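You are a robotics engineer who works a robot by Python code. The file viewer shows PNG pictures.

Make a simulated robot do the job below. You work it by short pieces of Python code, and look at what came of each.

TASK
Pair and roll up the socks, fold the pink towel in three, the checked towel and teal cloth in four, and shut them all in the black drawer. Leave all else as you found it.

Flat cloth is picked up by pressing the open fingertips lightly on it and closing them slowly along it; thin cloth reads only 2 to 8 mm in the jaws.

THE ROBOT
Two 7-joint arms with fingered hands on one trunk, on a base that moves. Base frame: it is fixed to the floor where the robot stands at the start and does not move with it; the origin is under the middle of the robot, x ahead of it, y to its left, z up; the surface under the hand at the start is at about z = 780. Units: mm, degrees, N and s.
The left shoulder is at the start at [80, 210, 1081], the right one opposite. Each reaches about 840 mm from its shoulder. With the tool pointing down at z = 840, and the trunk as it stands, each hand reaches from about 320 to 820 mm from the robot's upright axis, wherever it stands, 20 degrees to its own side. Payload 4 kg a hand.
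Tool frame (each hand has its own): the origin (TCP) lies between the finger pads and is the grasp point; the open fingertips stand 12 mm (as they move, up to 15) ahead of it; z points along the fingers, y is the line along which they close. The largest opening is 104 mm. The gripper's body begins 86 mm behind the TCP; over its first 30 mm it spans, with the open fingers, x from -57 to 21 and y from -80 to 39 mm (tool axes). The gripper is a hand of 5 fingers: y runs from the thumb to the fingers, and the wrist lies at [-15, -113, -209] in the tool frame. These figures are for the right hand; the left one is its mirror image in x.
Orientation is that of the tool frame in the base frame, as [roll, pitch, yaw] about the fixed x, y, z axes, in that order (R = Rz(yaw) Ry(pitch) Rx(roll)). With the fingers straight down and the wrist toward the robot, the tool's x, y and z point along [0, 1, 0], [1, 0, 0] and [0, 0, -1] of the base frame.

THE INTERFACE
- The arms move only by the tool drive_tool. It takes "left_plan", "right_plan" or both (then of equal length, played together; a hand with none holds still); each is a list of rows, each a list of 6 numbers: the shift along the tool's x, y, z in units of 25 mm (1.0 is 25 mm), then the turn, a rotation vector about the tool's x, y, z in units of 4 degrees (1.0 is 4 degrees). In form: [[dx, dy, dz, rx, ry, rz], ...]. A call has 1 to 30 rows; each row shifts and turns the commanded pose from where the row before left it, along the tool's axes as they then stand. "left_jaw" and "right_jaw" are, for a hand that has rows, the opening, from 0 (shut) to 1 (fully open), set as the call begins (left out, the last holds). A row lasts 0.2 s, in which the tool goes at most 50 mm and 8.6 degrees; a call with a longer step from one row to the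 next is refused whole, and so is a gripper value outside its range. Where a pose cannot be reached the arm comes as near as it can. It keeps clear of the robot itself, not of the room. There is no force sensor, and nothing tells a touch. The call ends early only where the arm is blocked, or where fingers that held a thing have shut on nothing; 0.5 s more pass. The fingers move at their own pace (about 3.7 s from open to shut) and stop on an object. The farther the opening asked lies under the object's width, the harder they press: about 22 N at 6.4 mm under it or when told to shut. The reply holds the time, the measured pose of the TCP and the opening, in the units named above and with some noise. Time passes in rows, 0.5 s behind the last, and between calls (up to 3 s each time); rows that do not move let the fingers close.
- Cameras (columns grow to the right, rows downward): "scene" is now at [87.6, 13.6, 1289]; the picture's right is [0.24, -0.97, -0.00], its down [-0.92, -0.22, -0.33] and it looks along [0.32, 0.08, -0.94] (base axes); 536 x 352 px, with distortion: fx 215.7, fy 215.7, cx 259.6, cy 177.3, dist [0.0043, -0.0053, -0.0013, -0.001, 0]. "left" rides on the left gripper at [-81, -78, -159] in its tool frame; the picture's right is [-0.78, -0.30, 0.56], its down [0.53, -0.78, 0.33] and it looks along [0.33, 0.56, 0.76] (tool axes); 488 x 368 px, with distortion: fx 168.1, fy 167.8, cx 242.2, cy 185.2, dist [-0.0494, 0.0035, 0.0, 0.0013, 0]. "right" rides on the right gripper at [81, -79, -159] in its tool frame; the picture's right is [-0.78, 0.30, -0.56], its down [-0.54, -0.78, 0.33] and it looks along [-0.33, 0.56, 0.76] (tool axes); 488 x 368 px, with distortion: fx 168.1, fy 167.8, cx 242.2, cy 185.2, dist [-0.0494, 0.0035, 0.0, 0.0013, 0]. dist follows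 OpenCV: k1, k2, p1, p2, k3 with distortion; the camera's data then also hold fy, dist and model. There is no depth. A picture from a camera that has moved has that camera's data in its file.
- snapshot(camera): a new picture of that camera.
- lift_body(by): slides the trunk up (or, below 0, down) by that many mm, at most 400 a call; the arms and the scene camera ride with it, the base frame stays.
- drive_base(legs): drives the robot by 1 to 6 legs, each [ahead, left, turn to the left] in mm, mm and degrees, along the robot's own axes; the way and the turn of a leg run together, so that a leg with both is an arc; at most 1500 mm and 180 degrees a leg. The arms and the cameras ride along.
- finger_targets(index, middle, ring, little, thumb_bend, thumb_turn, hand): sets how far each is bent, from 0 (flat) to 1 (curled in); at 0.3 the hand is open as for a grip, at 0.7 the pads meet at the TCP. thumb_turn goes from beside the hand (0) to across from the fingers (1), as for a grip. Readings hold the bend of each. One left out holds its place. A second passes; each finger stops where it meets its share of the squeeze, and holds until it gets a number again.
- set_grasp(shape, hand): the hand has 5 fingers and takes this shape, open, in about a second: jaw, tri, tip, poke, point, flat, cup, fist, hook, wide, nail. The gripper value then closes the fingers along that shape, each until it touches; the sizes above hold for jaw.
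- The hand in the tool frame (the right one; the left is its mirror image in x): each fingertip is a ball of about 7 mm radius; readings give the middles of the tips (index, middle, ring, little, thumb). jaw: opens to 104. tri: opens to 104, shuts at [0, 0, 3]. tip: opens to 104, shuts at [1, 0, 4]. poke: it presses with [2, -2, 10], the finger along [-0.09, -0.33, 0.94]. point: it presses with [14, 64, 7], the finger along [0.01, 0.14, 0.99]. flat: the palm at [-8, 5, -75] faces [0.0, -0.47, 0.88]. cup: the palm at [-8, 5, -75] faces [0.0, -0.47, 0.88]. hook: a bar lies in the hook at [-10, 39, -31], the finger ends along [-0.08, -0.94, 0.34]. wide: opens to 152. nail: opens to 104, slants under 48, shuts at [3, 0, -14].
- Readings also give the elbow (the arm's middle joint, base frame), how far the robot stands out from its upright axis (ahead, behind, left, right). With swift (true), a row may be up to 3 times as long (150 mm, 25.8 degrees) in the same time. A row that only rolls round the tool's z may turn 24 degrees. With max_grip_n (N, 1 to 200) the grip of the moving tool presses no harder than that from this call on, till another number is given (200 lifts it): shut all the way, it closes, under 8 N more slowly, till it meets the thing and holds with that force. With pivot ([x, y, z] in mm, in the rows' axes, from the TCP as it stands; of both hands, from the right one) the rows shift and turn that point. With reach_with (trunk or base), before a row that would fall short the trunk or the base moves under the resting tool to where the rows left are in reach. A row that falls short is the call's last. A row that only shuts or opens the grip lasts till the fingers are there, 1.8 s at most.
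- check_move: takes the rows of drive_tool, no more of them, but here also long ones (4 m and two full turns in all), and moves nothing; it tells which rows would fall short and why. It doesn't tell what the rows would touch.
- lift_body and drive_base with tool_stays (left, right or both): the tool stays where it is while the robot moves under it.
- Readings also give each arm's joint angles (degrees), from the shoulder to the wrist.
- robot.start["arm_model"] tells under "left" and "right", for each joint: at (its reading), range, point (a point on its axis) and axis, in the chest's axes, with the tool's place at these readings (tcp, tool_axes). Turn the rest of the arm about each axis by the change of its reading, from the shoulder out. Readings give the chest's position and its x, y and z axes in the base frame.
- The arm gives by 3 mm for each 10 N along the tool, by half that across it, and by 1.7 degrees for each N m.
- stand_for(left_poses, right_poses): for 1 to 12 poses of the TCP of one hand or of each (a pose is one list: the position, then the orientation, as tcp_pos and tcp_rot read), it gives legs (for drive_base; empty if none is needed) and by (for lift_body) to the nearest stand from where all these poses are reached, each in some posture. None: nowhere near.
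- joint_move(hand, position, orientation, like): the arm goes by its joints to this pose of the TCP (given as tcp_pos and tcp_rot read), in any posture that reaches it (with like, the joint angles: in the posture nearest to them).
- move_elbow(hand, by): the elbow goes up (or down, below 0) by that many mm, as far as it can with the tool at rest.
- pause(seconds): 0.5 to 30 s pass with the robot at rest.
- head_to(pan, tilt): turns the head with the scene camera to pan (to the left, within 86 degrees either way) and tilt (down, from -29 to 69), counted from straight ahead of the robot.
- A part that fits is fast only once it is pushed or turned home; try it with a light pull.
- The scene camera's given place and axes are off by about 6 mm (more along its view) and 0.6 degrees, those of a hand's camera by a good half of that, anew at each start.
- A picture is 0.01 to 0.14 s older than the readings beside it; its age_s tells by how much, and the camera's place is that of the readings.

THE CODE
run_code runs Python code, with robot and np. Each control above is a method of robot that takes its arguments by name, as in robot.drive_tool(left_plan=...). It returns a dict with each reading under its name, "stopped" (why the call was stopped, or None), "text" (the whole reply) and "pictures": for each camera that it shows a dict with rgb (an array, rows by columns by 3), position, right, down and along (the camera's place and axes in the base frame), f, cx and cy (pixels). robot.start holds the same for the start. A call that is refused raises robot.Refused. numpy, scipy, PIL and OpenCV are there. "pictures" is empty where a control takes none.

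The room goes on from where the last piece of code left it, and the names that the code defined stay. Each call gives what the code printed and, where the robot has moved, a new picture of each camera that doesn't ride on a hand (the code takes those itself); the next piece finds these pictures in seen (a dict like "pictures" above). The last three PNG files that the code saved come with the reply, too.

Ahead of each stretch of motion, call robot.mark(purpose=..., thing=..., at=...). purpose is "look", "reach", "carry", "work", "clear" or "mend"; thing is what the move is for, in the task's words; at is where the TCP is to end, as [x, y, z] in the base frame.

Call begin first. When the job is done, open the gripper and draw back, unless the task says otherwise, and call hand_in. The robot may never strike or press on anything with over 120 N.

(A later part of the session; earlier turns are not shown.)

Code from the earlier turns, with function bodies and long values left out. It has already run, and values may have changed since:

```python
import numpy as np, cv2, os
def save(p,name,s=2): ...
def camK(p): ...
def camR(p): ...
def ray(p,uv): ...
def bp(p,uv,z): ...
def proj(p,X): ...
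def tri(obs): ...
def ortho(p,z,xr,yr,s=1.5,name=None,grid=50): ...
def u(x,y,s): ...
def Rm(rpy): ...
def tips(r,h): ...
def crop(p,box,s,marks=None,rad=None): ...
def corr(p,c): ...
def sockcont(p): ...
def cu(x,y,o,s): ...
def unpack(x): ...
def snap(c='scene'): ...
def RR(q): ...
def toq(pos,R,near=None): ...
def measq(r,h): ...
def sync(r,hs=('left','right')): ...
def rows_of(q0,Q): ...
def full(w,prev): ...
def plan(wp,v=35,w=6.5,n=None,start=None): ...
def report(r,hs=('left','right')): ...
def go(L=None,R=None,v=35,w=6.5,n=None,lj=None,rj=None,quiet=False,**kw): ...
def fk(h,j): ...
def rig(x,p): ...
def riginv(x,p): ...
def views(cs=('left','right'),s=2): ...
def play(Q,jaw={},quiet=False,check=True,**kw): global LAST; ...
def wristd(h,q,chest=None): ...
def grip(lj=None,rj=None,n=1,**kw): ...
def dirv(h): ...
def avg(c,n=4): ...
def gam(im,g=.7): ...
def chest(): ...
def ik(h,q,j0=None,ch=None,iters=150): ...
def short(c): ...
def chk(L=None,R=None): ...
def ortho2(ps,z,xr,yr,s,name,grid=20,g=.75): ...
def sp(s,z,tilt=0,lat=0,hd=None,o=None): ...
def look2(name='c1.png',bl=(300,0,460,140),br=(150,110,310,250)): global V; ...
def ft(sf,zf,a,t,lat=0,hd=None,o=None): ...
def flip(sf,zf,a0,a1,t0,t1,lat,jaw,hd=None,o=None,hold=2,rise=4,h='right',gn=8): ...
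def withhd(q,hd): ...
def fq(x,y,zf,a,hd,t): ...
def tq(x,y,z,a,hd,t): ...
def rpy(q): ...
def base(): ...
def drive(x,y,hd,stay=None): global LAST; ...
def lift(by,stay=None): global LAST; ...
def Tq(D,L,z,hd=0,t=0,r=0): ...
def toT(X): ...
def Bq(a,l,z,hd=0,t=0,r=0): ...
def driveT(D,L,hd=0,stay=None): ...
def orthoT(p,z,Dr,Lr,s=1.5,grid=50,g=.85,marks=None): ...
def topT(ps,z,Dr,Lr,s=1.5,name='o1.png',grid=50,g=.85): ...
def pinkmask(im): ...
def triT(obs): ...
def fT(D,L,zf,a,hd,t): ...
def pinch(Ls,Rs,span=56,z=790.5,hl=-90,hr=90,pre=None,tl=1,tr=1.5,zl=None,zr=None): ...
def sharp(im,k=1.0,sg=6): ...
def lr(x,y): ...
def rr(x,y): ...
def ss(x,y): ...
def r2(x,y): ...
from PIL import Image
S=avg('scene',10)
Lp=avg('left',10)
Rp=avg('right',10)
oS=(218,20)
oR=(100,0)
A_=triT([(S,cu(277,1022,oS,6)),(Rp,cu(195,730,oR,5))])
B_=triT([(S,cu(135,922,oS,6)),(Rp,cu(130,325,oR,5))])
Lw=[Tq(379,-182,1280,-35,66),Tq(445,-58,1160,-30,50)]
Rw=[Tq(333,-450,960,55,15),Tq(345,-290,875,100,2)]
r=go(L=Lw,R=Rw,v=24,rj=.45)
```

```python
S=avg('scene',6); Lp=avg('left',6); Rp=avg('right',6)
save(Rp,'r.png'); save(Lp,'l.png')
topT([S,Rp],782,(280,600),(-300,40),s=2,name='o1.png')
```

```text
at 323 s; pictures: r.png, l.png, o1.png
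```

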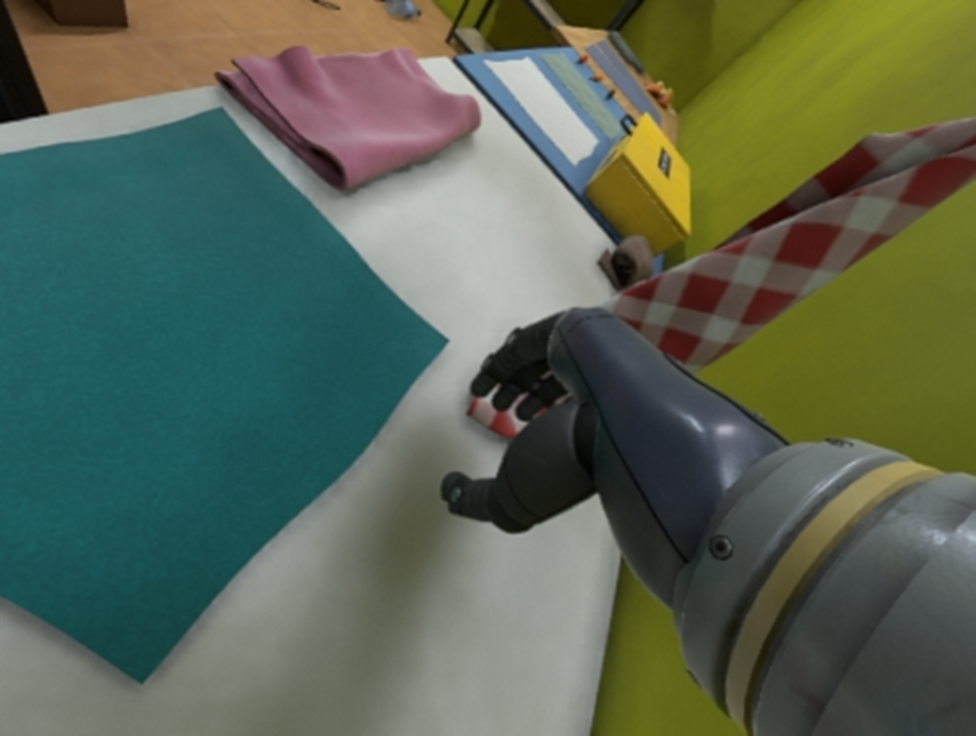

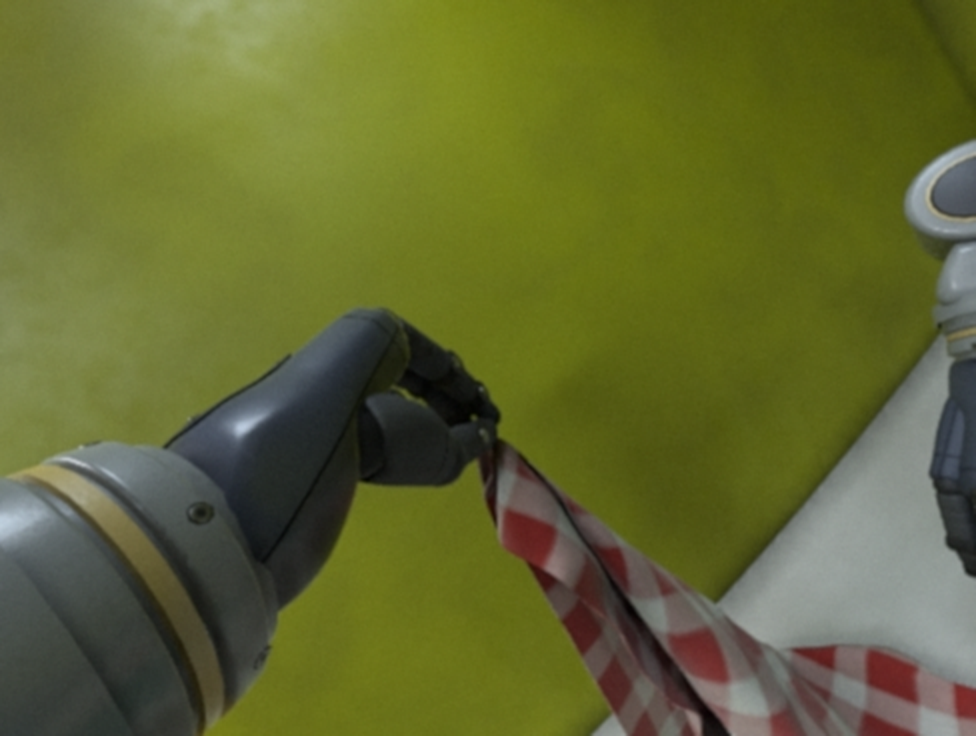

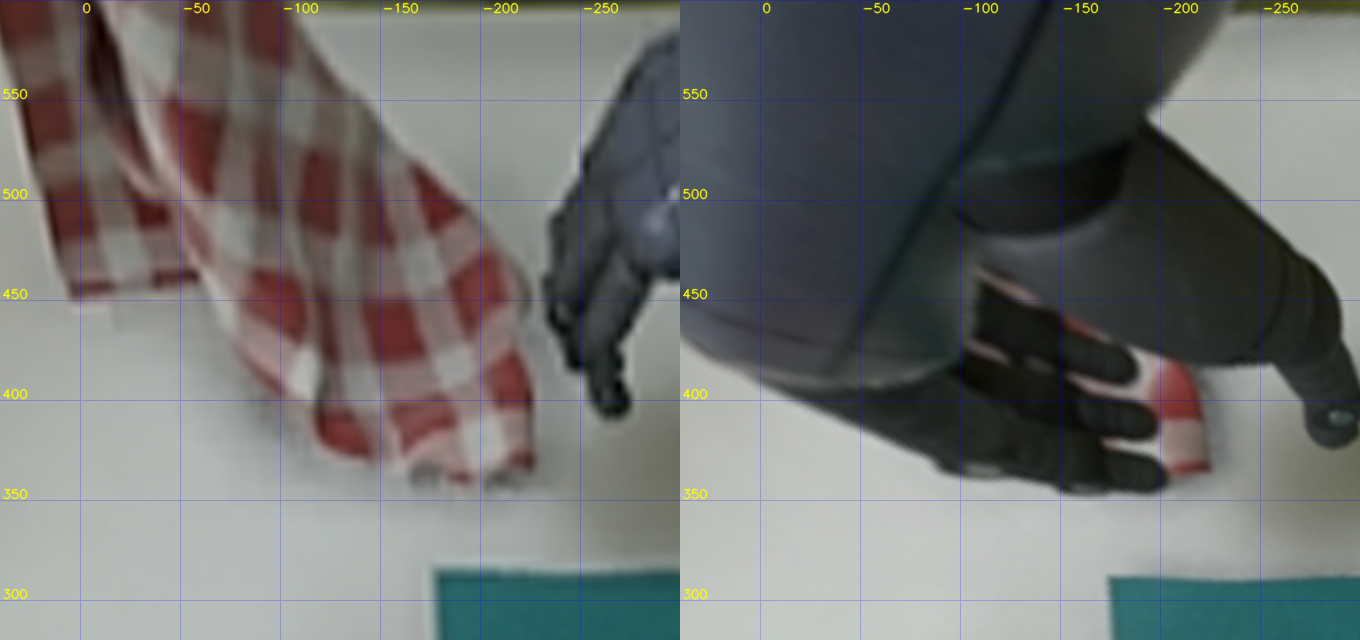

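```python
S=avg('scene',16); Rp=avg('right',10)
Image.fromarray(gam(crop(S,(190,130,280,205),14),.8)).save('s.png')
Image.fromarray(gam(crop(Rp,(220,175,300,235),14),.8)).save('r.png')
topT([S],782,(330,560),(-260,30),s=4,name='o1.png',grid=0)
```

```text
at 323 s; pictures: s.png, r.png, o1.png
```

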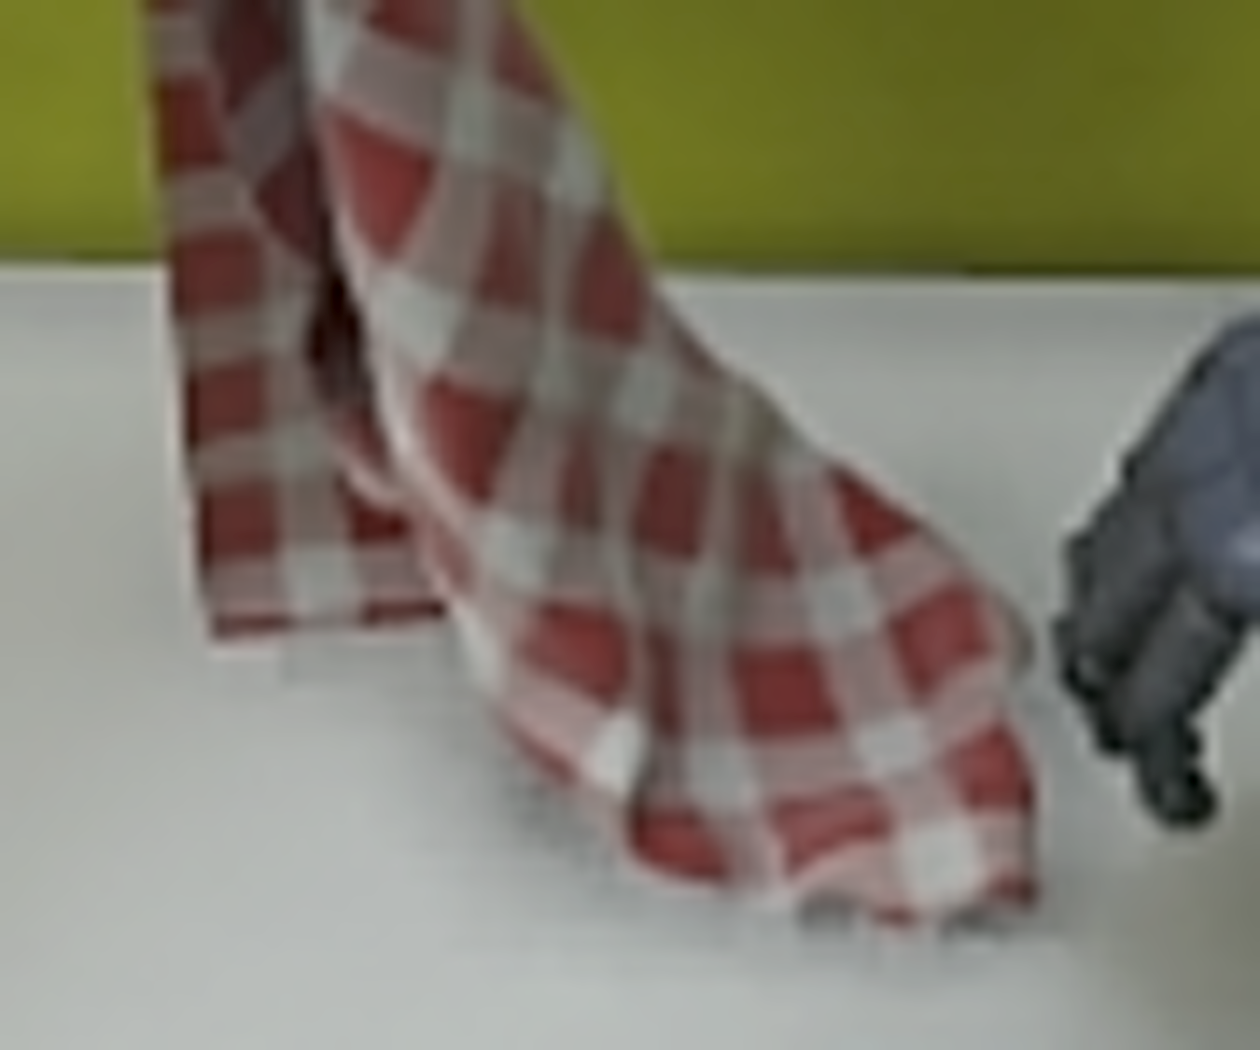

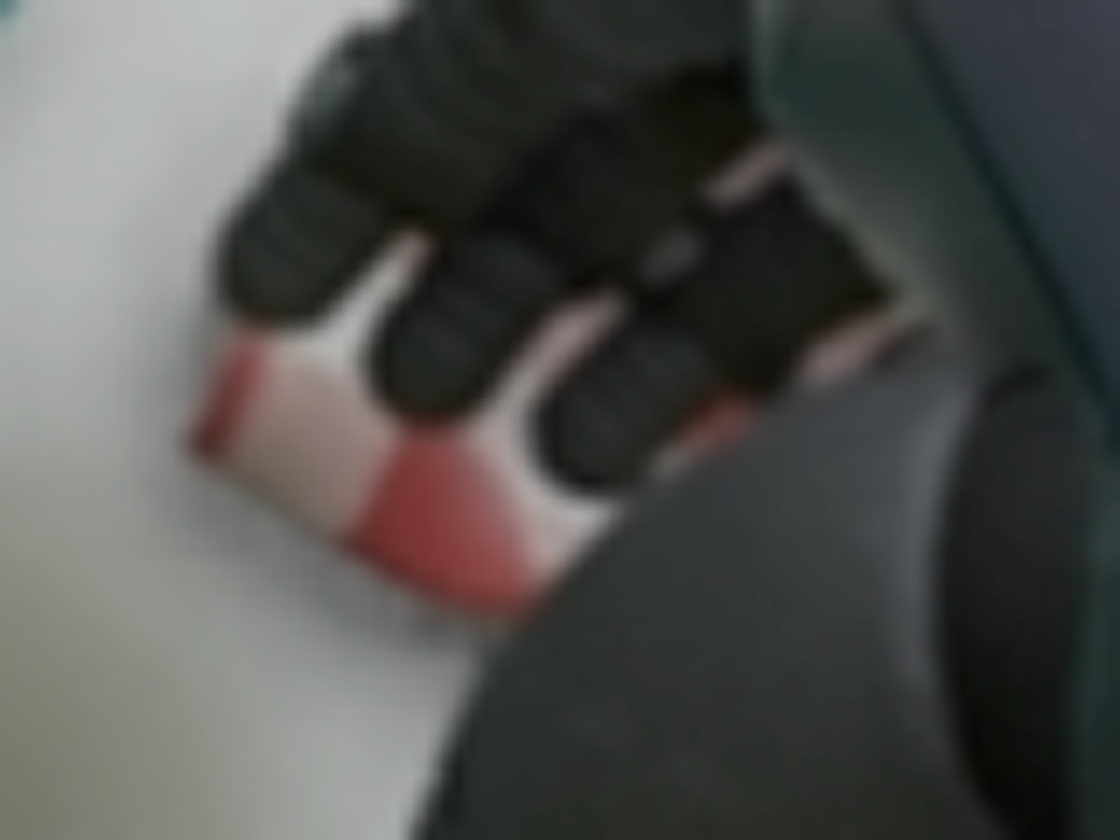

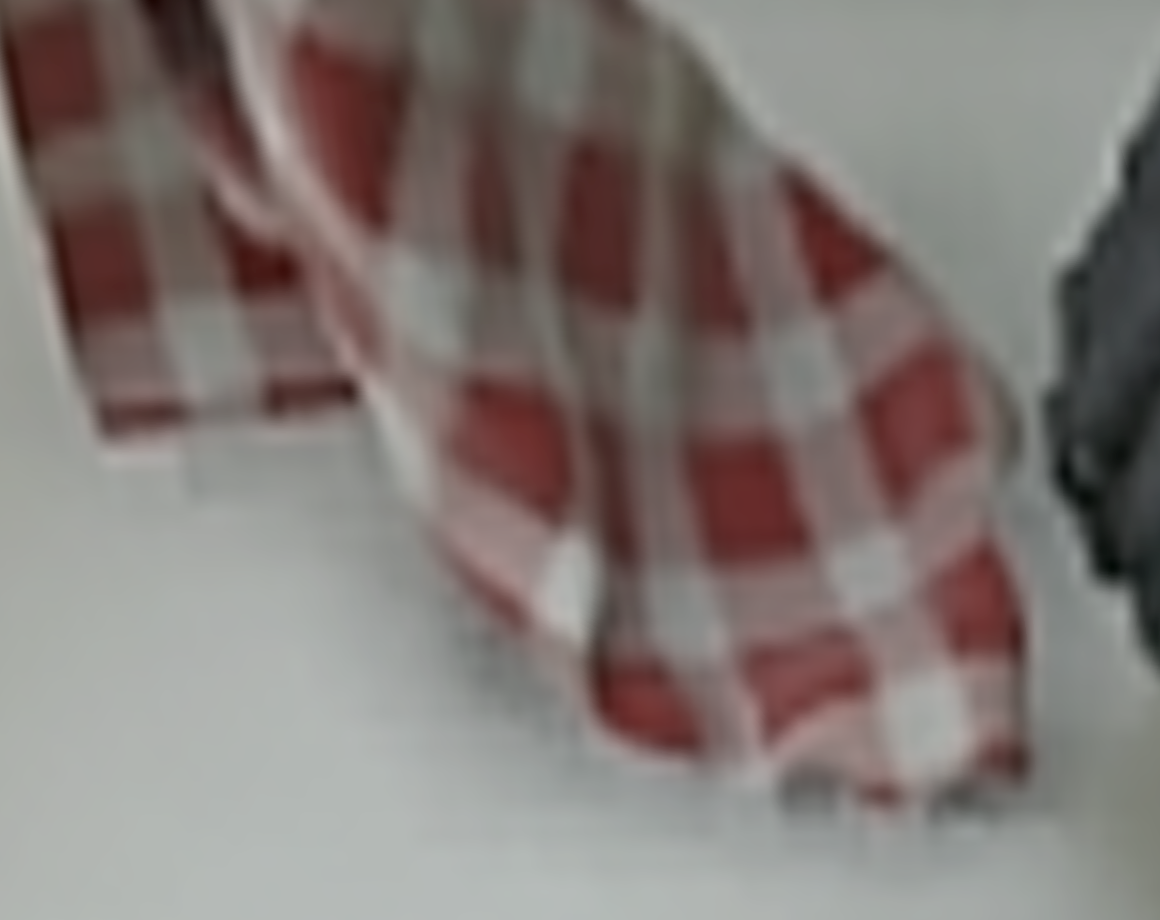

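```python
q=Tq(415,78,1128,-20,45)
robot.mark(purpose='work',thing='checked towel',at=q[:3].round().tolist())
r=go(L=q,v=18)
robot.pause(0.5)
S=avg('scene',10); Rp=avg('right',6)
topT([S],782,(300,560),(-260,200),s=3,name='o1.png',grid=50)
save(Rp,'r.png')
```

```text
left t 325.3 q [694.5, 130.3, 1127.5, -12.5, 45.0, 0.1] err [1.2, -1.2, -0.5, 0.0, -0.0, 0.1] w 0.0 elb [350.0, 41.0, 968.0]
Traceback (most recent call last):
  File "code95", line 4, in <module>
    robot.pause(0.5)
    ~~~~~~~~~~~^^^^^
TypeError: Robot.__getattr__.<locals>.call() takes 0 positional arguments but 1 was given
at 326 s; pictures: scene
```

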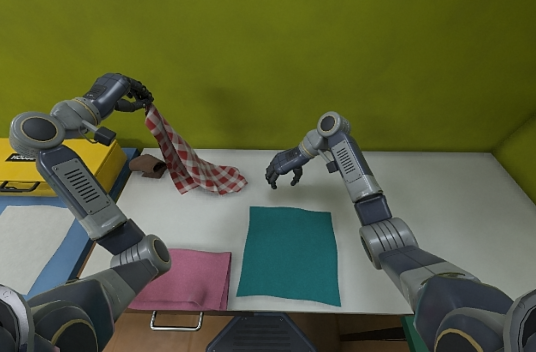

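```python
S=avg('scene',12); Rp=avg('right',6); Lp=avg('left',6)
topT([S],782,(300,600),(-230,200),s=3,name='o1.png',grid=50)
Image.fromarray(gam(crop(S,(135,95,260,205),10),.8)).save('s.png')
Image.fromarray(np.hstack([cv2.resize(p['rgb'],None,fx=2,fy=2,interpolation=cv2.INTER_CUBIC) for p in (Lp,Rp)])).save('r.png')
```

```text
at 326 s; pictures: o1.png, s.png, r.png
```

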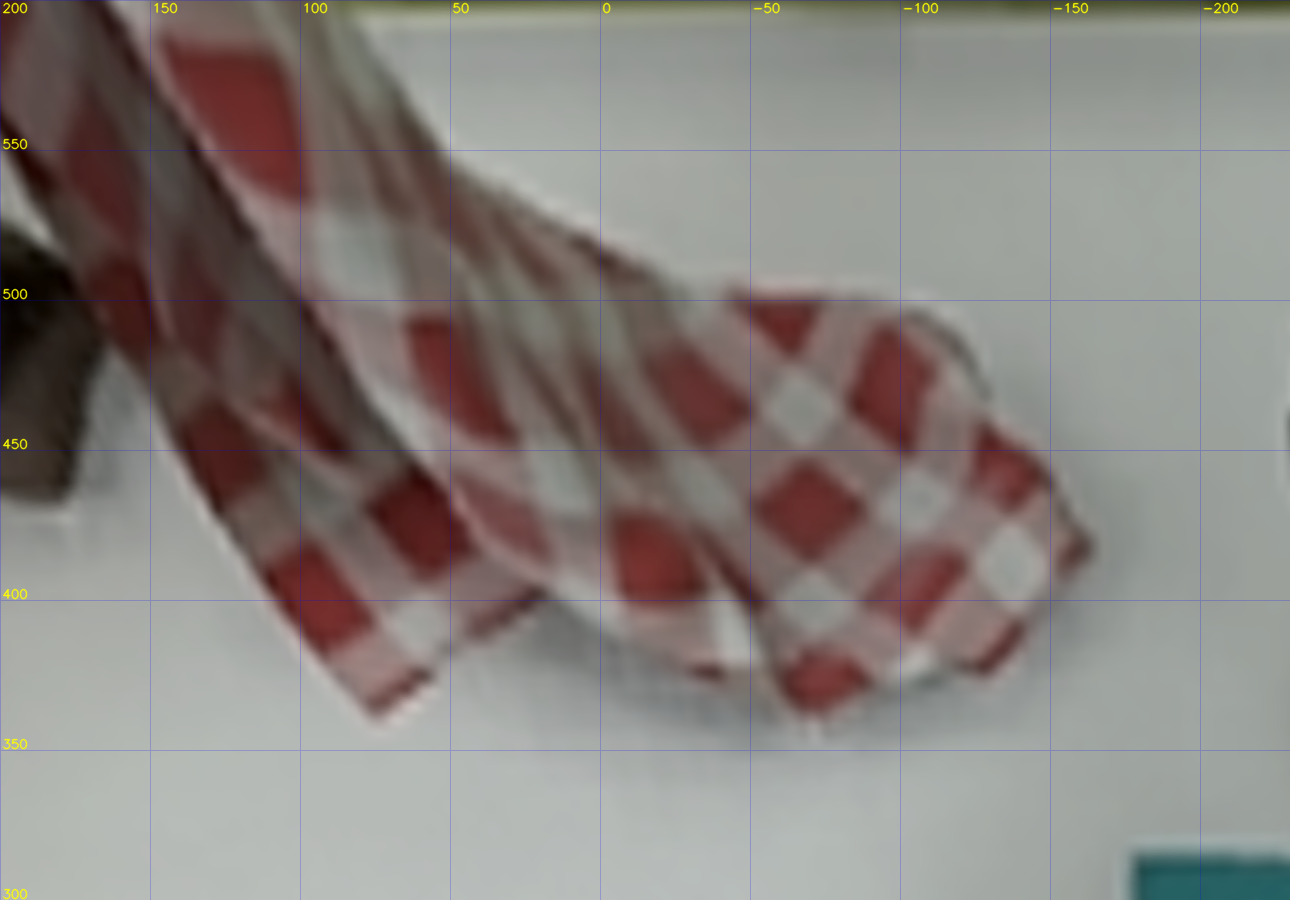

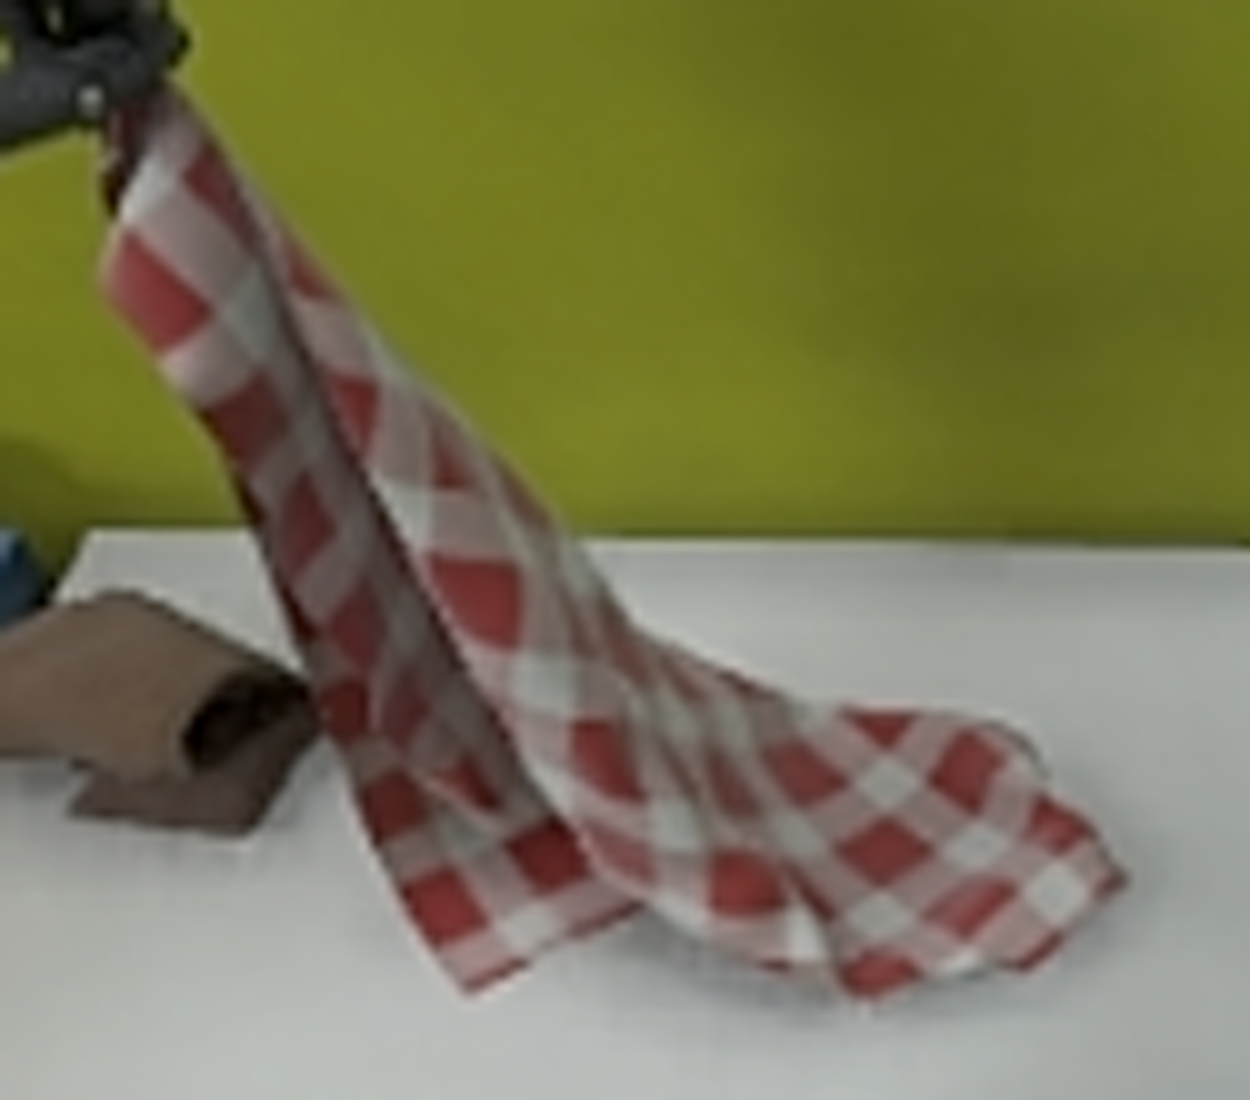

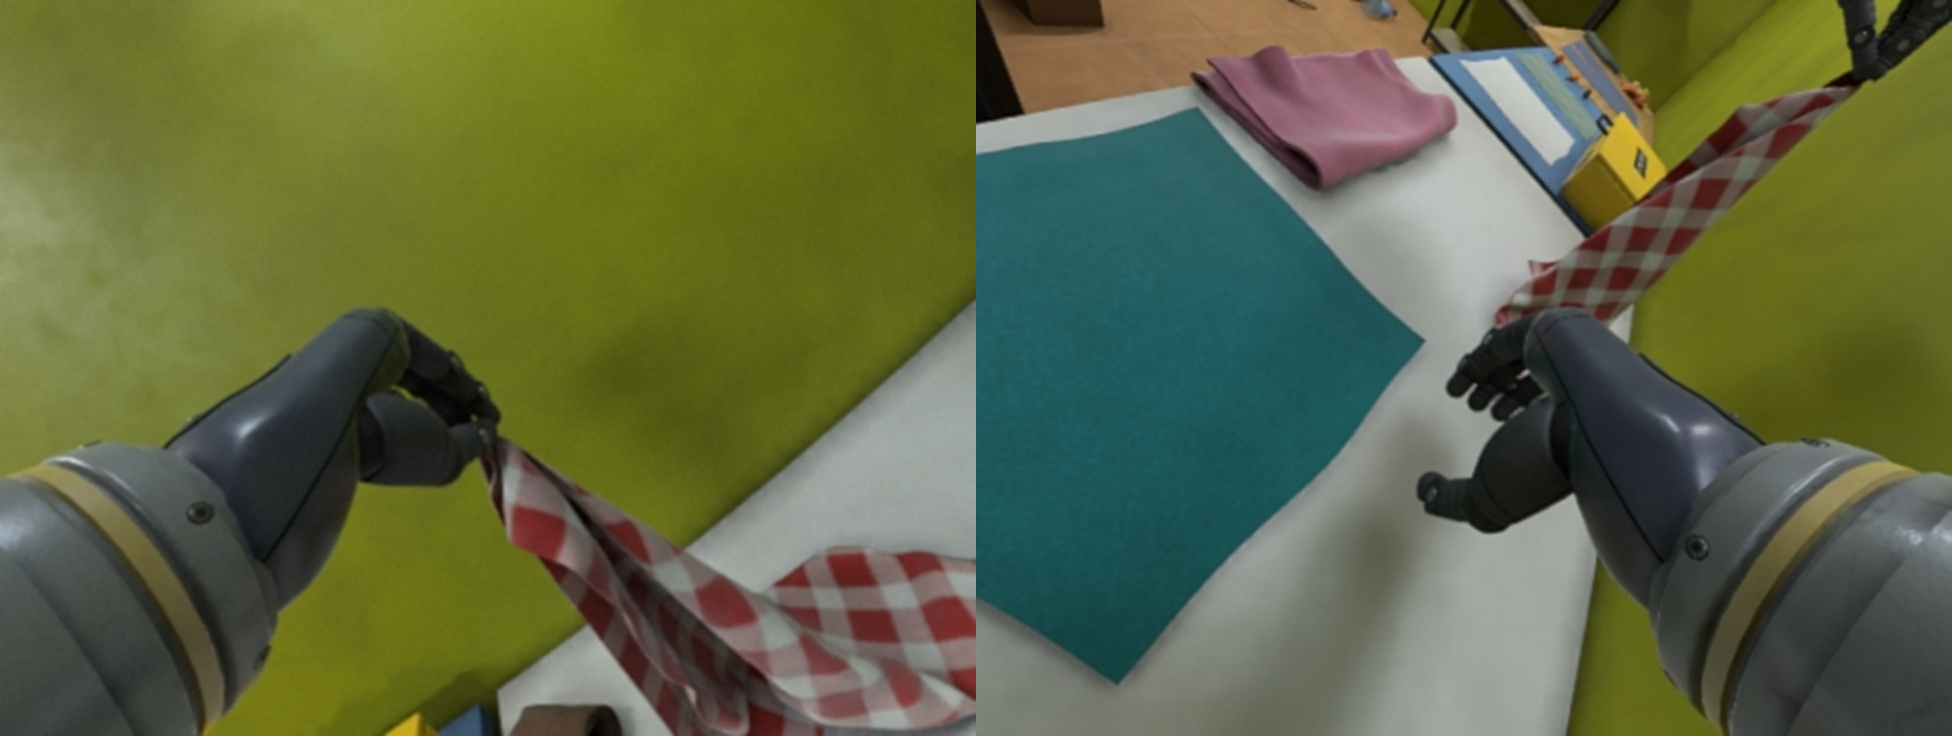

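```python
Lw=[Tq(515,92,1022,-20,40),Tq(515,-25,880,-40,25)]
robot.mark(purpose='carry',thing='checked towel',at=Lw[-1][:3].round().tolist())
r=go(L=Lw,v=22)
S=avg('scene',4)
topT([S],782,(300,600),(-230,200),s=3,name='o1.png',grid=50)
V=views()
```

```text
left t 329.8 q [806.9, 40.3, 879.3, -32.6, 25.1, 0.3] err [1.0, -2.1, -0.7, -0.1, 0.1, 0.3] w 0.0 elb [379.0, 29.0, 986.0]
at 330 s; pictures: scene, o1.png, hands.png
```

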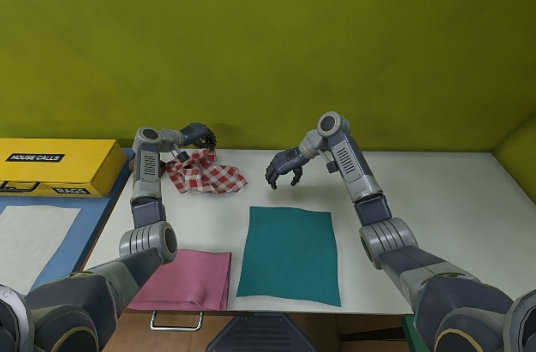

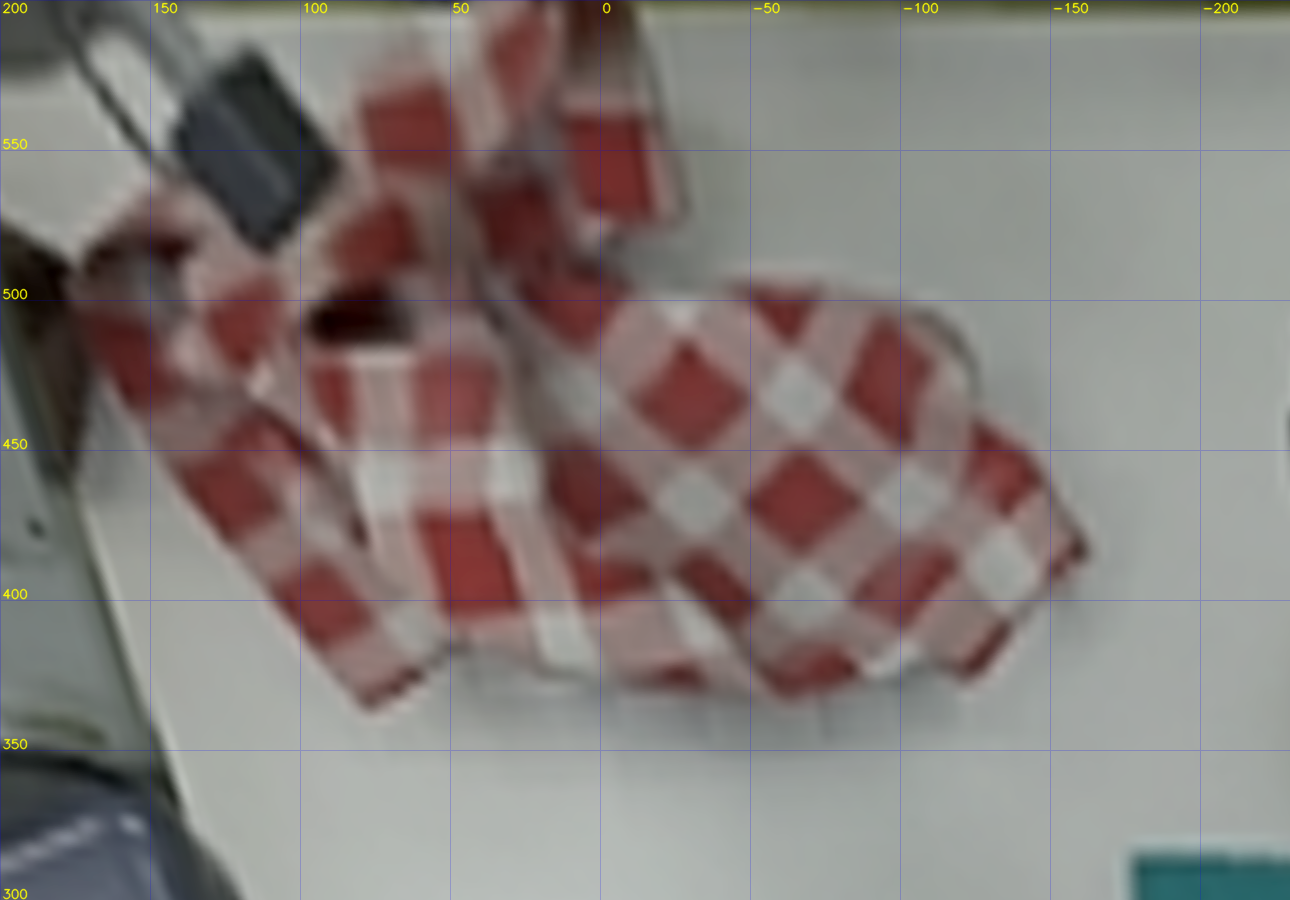

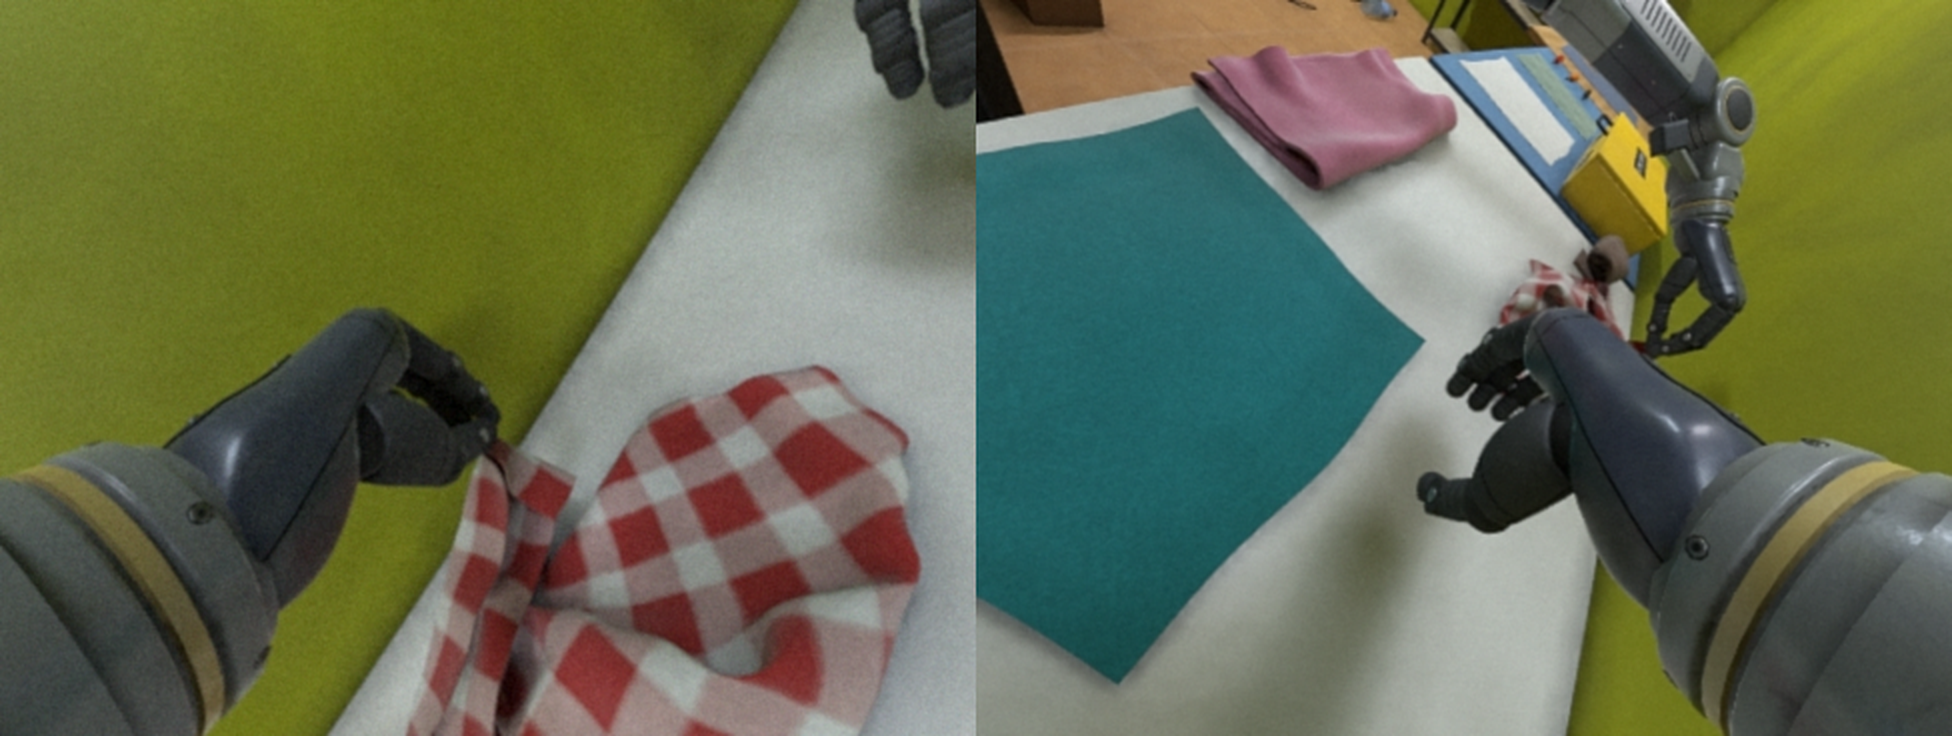

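```python
robot.mark(purpose='clear',thing='checked towel',at=Tq(510,-25,900)[:3].round().tolist())
r=go(L=Tq(508,-20,905,-40,20),n=6,lj=.44)
q=Tq(400,78,850,37,1)
robot.mark(purpose='reach',thing='checked towel',at=q[:3].round().tolist())
r=go(L=[Tq(440,40,905,5,8),q],v=30)
S=avg('scene',4); Lp=avg('left',6)
topT([S,Lp],782,(320,500),(-20,170),s=4,name='o1.png',grid=20)
save(Lp,'l.png')
```

```text
left t 332.0 q [799.9, 44.9, 904.8, -32.5, 19.8, 0.1] err [1.6, -1.6, -0.2, -0.0, -0.2, 0.1] w 45.5 elb [386.0, 35.0, 994.0]
left t 335.1 q [679.4, 127.7, 849.7, 44.7, 1.2, -0.2] err [1.0, -1.8, -0.3, 0.2, 0.2, -0.2] w 45.5 elb [316.0, -21.0, 939.0]
at 335 s; pictures: scene, o1.png, l.png
```

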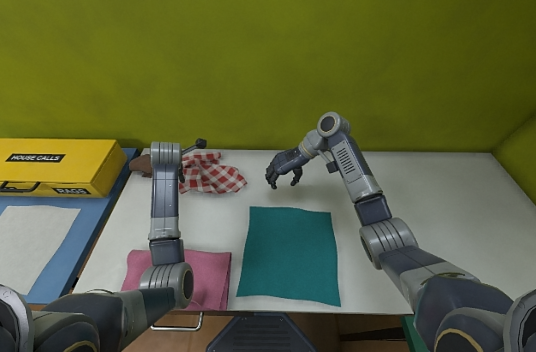

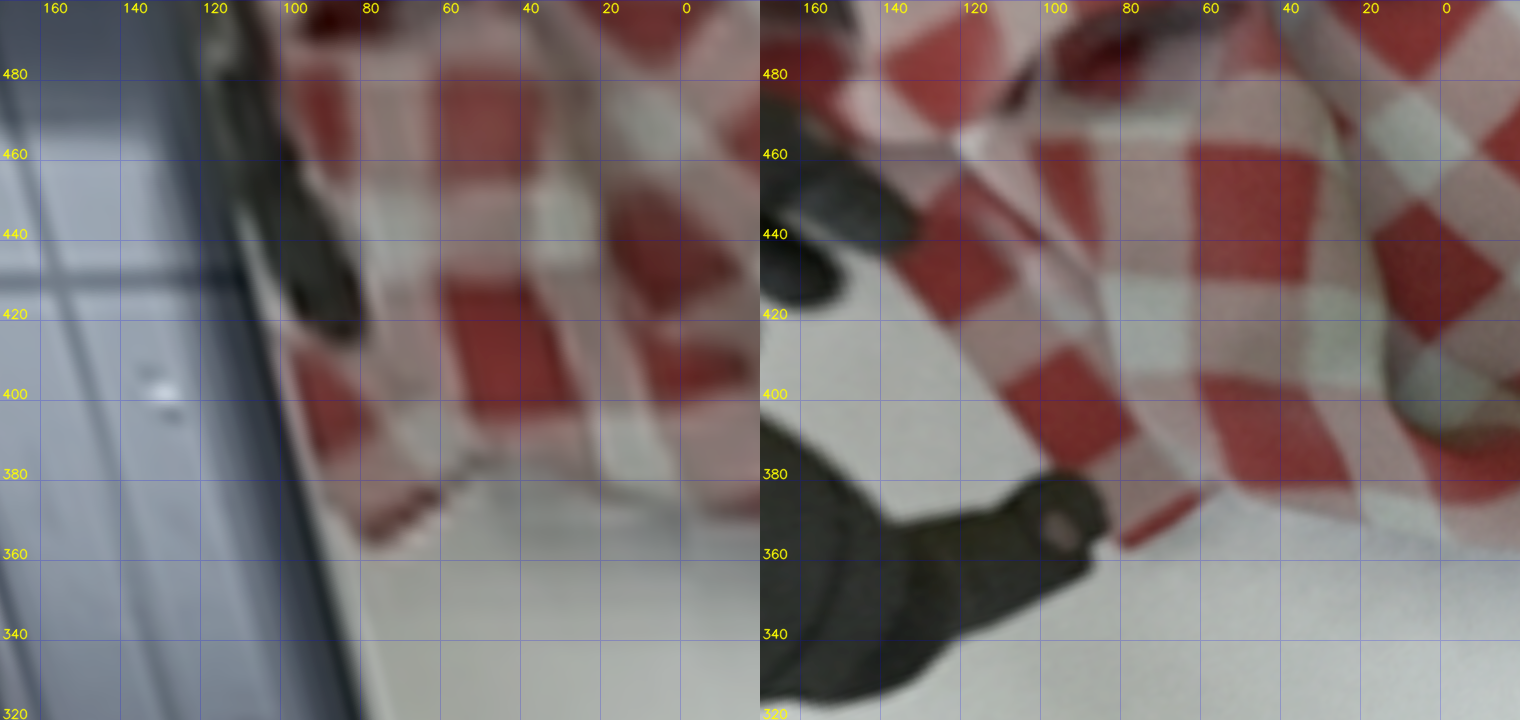

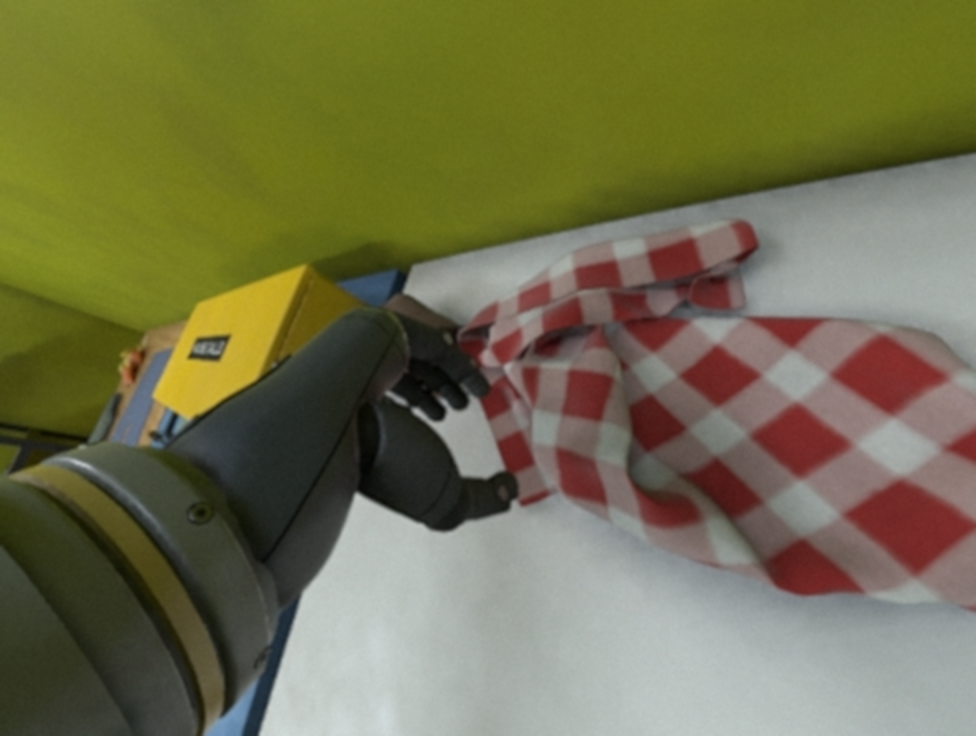

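```python
def pinch1(h,c,hd,span=58,z=789.5,t=1,gn=8,pre=True,mvf=1.0):
    j=(span-14)/104; mv=(span-14)/2*mvf
    W=([Tq(*c,z+24,hd,t)] if pre else [])+[Tq(*c,z,hd,t)]
    k='L' if h=='left' else 'R'; jk='lj' if h=='left' else 'rj'
    r=go(**{k:W,jk:j},v=[25,11] if pre else 11)
    e=np.array(c)+mv*dirv(hd)
    r=go(**{k:Tq(*e,z,hd,t),jk:0},n=max(3,int(round((span-14)/6))),max_grip_n=gn,quiet=True)
    r=grip(**{jk:0},quiet=True); print(h,r[h+'_fingertips'],e,r[h+'_tcp_pos'])
    return e
robot.mark(purpose='reach',thing='checked towel',at=Tq(403,89,790)[:3].round().tolist())
e=pinch1('left',(403,89),39)
Lp=avg('left',4); Image.fromarray(gam(crop(Lp,(190,160,320,270),8),.8)).save('l.png')
```

```text
left t 336.3 q [681.5, 138.9, 792.8, 46.4, 1.1, -0.2] err [1.6, -1.9, 3.3, -0.1, 0.1, -0.2] w 44.9 elb [306.0, -20.0, 935.0]
left [[-7.0, 5.1, 5.0], [11.9, 2.4, 4.5], [28.3, -0.1, 0.3], [42.2, 2.1, -11.5], [1.5, -9.6, 4.0]] [420.09721115 102.8450486 ] [697.4, 154.8, 793.5]
at 339 s; pictures: scene, l.png
```

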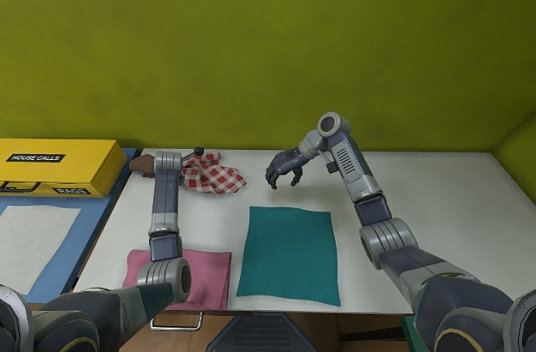

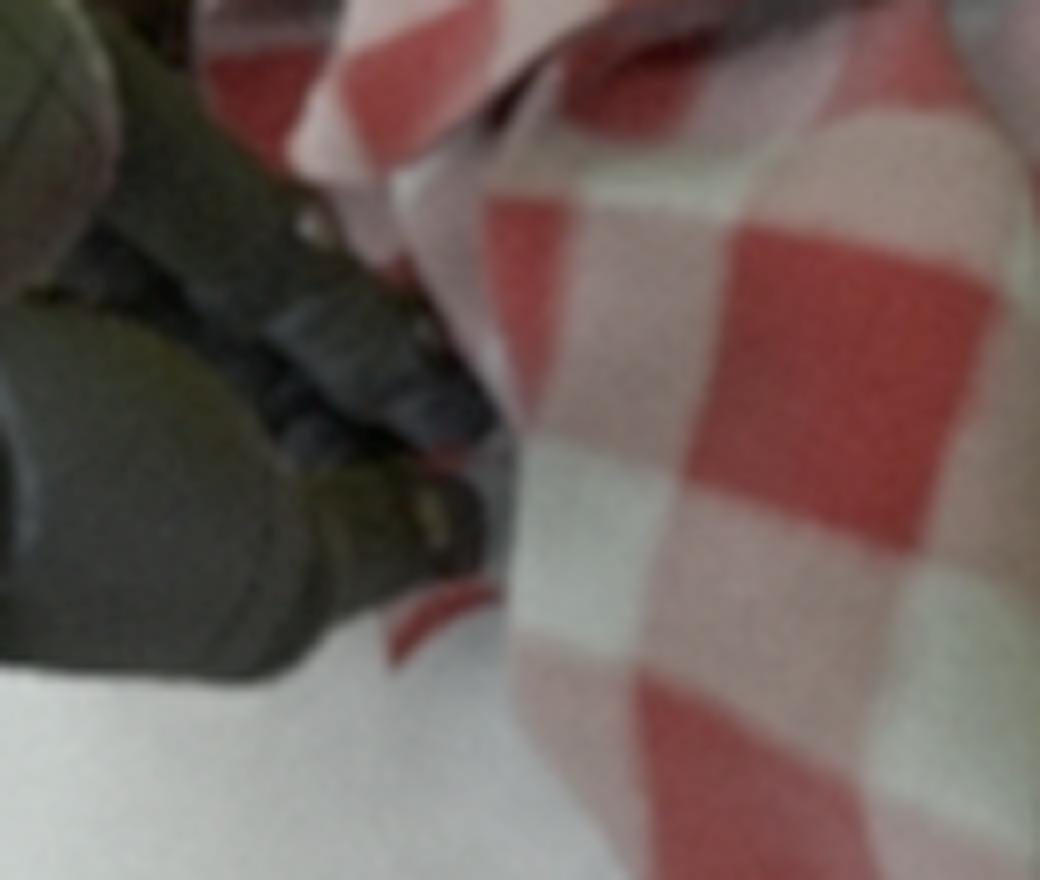

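```python
q=Tq(405,92,870,30,8)
robot.mark(purpose='carry',thing='checked towel',at=q[:3].round().tolist())
r=go(L=q,v=16)
print(r['left_fingertips'])
Lp=avg('left',3); Rp=avg('right',3)
Image.fromarray(gam(crop(Lp,(190,160,340,290),7),.8)).save('l.png')
Image.fromarray(gam(crop(Rp,(240,70,360,180),8),.8)).save('r.png')
```

```text
left t 341.6 q [683.1, 142.2, 869.2, 37.4, 8.0, 0.3] err [1.6, -1.9, -0.8, -0.1, -0.0, 0.3] w 0.0 elb [301.0, -17.0, 933.0]
[[-6.4, 3.6, 5.0], [11.4, 3.5, 4.1], [28.3, -0.1, 0.3], [42.2, 2.1, -11.5], [1.5, -9.6, 4.0]]
at 342 s; pictures: scene, l.png, r.png
```

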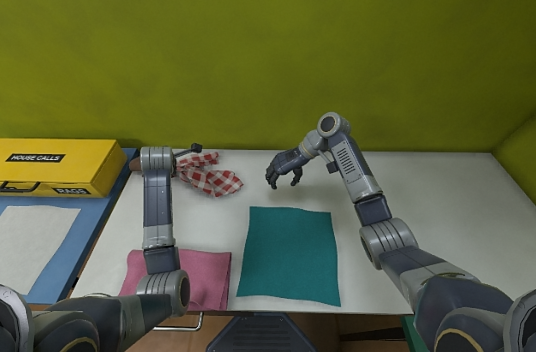

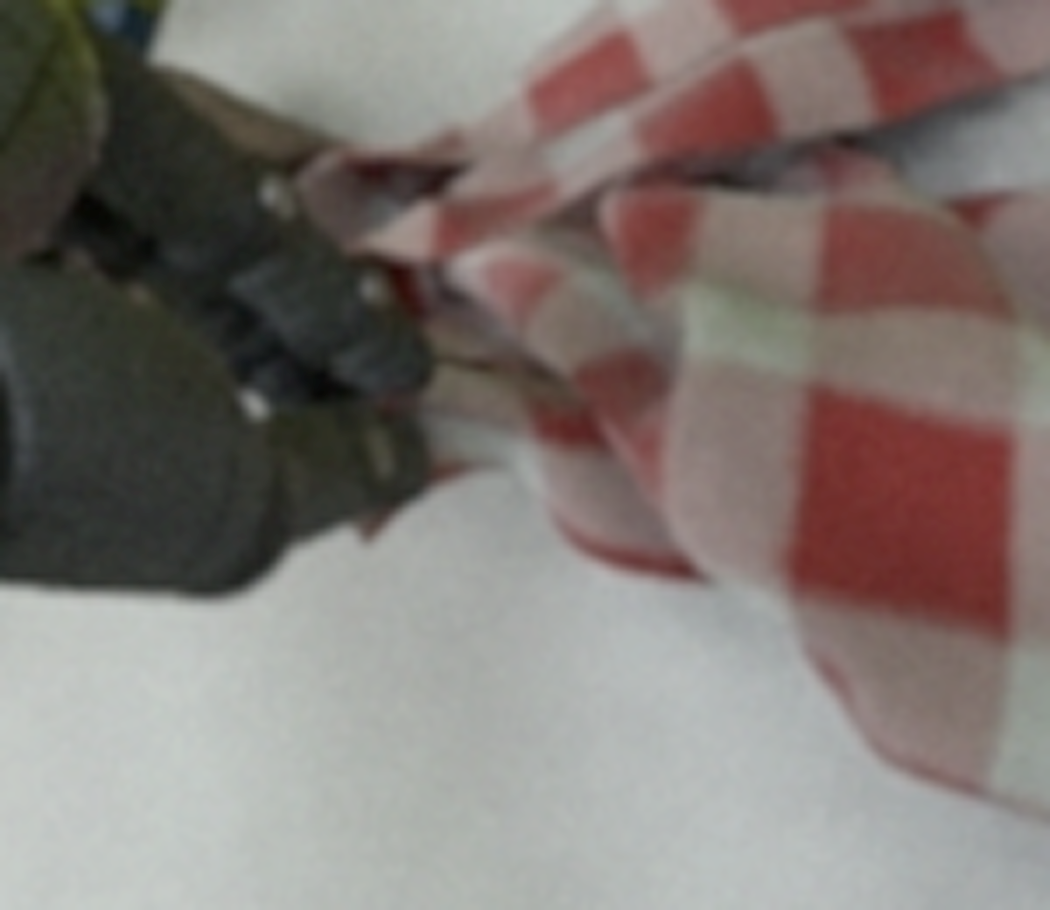

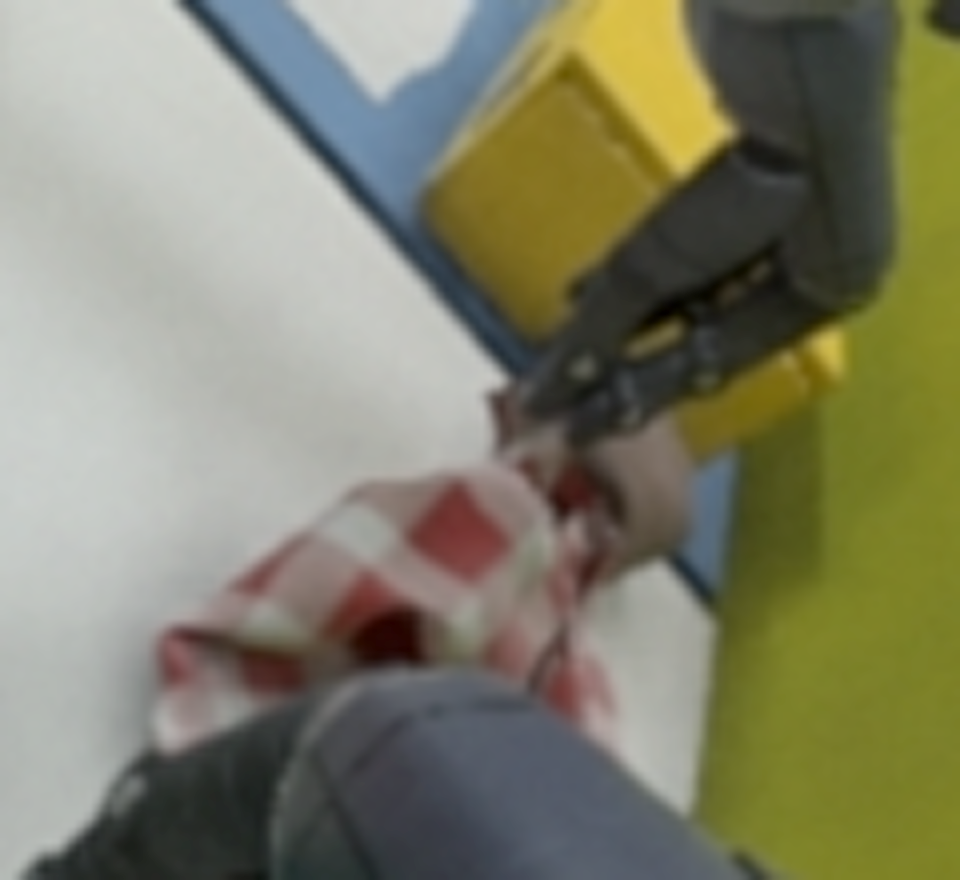

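```python
Lw=[Tq(400,40,1060,10,25),Tq(385,-50,1360,-5,60)]
Rw=[Tq(300,-350,930,45,5,25),Tq(300,-330,1010,-20,0,75)]
print(chk(L=Lw,R=Rw))
robot.mark(purpose='carry',thing='checked towel',at=Lw[-1][:3].round().tolist())
r=go(L=Lw,R=Rw,v=26,w=8)
print(r['left_fingertips'], r['right_joint angles'])
```

```text
['every row is in reach']
True
left t 346.1 q [680.8, -2.7, 1359.2, 2.2, 60.0, 0.4] err [0.6, -3.4, -0.8, -0.3, -0.0, 0.4] w 0.0 elb [450.0, -5.0, 1066.0]
right t 346.1 q [633.7, -290.2, 1010.2, -12.6, -0.2, 75.0] err [1.2, -2.2, 0.2, -0.1, -0.2, 0.0] w 46.5 elb [210.0, -443.0, 913.0]
[[-6.4, 3.6, 5.0], [11.4, 3.5, 4.1], [28.3, -0.1, 0.3], [42.2, 2.1, -11.5], [1.5, -9.6, 4.0]] [20.0, -3.6, -7.1, 117.0, 55.1, -56.0, 30.3]
at 346 s; pictures: scene
```

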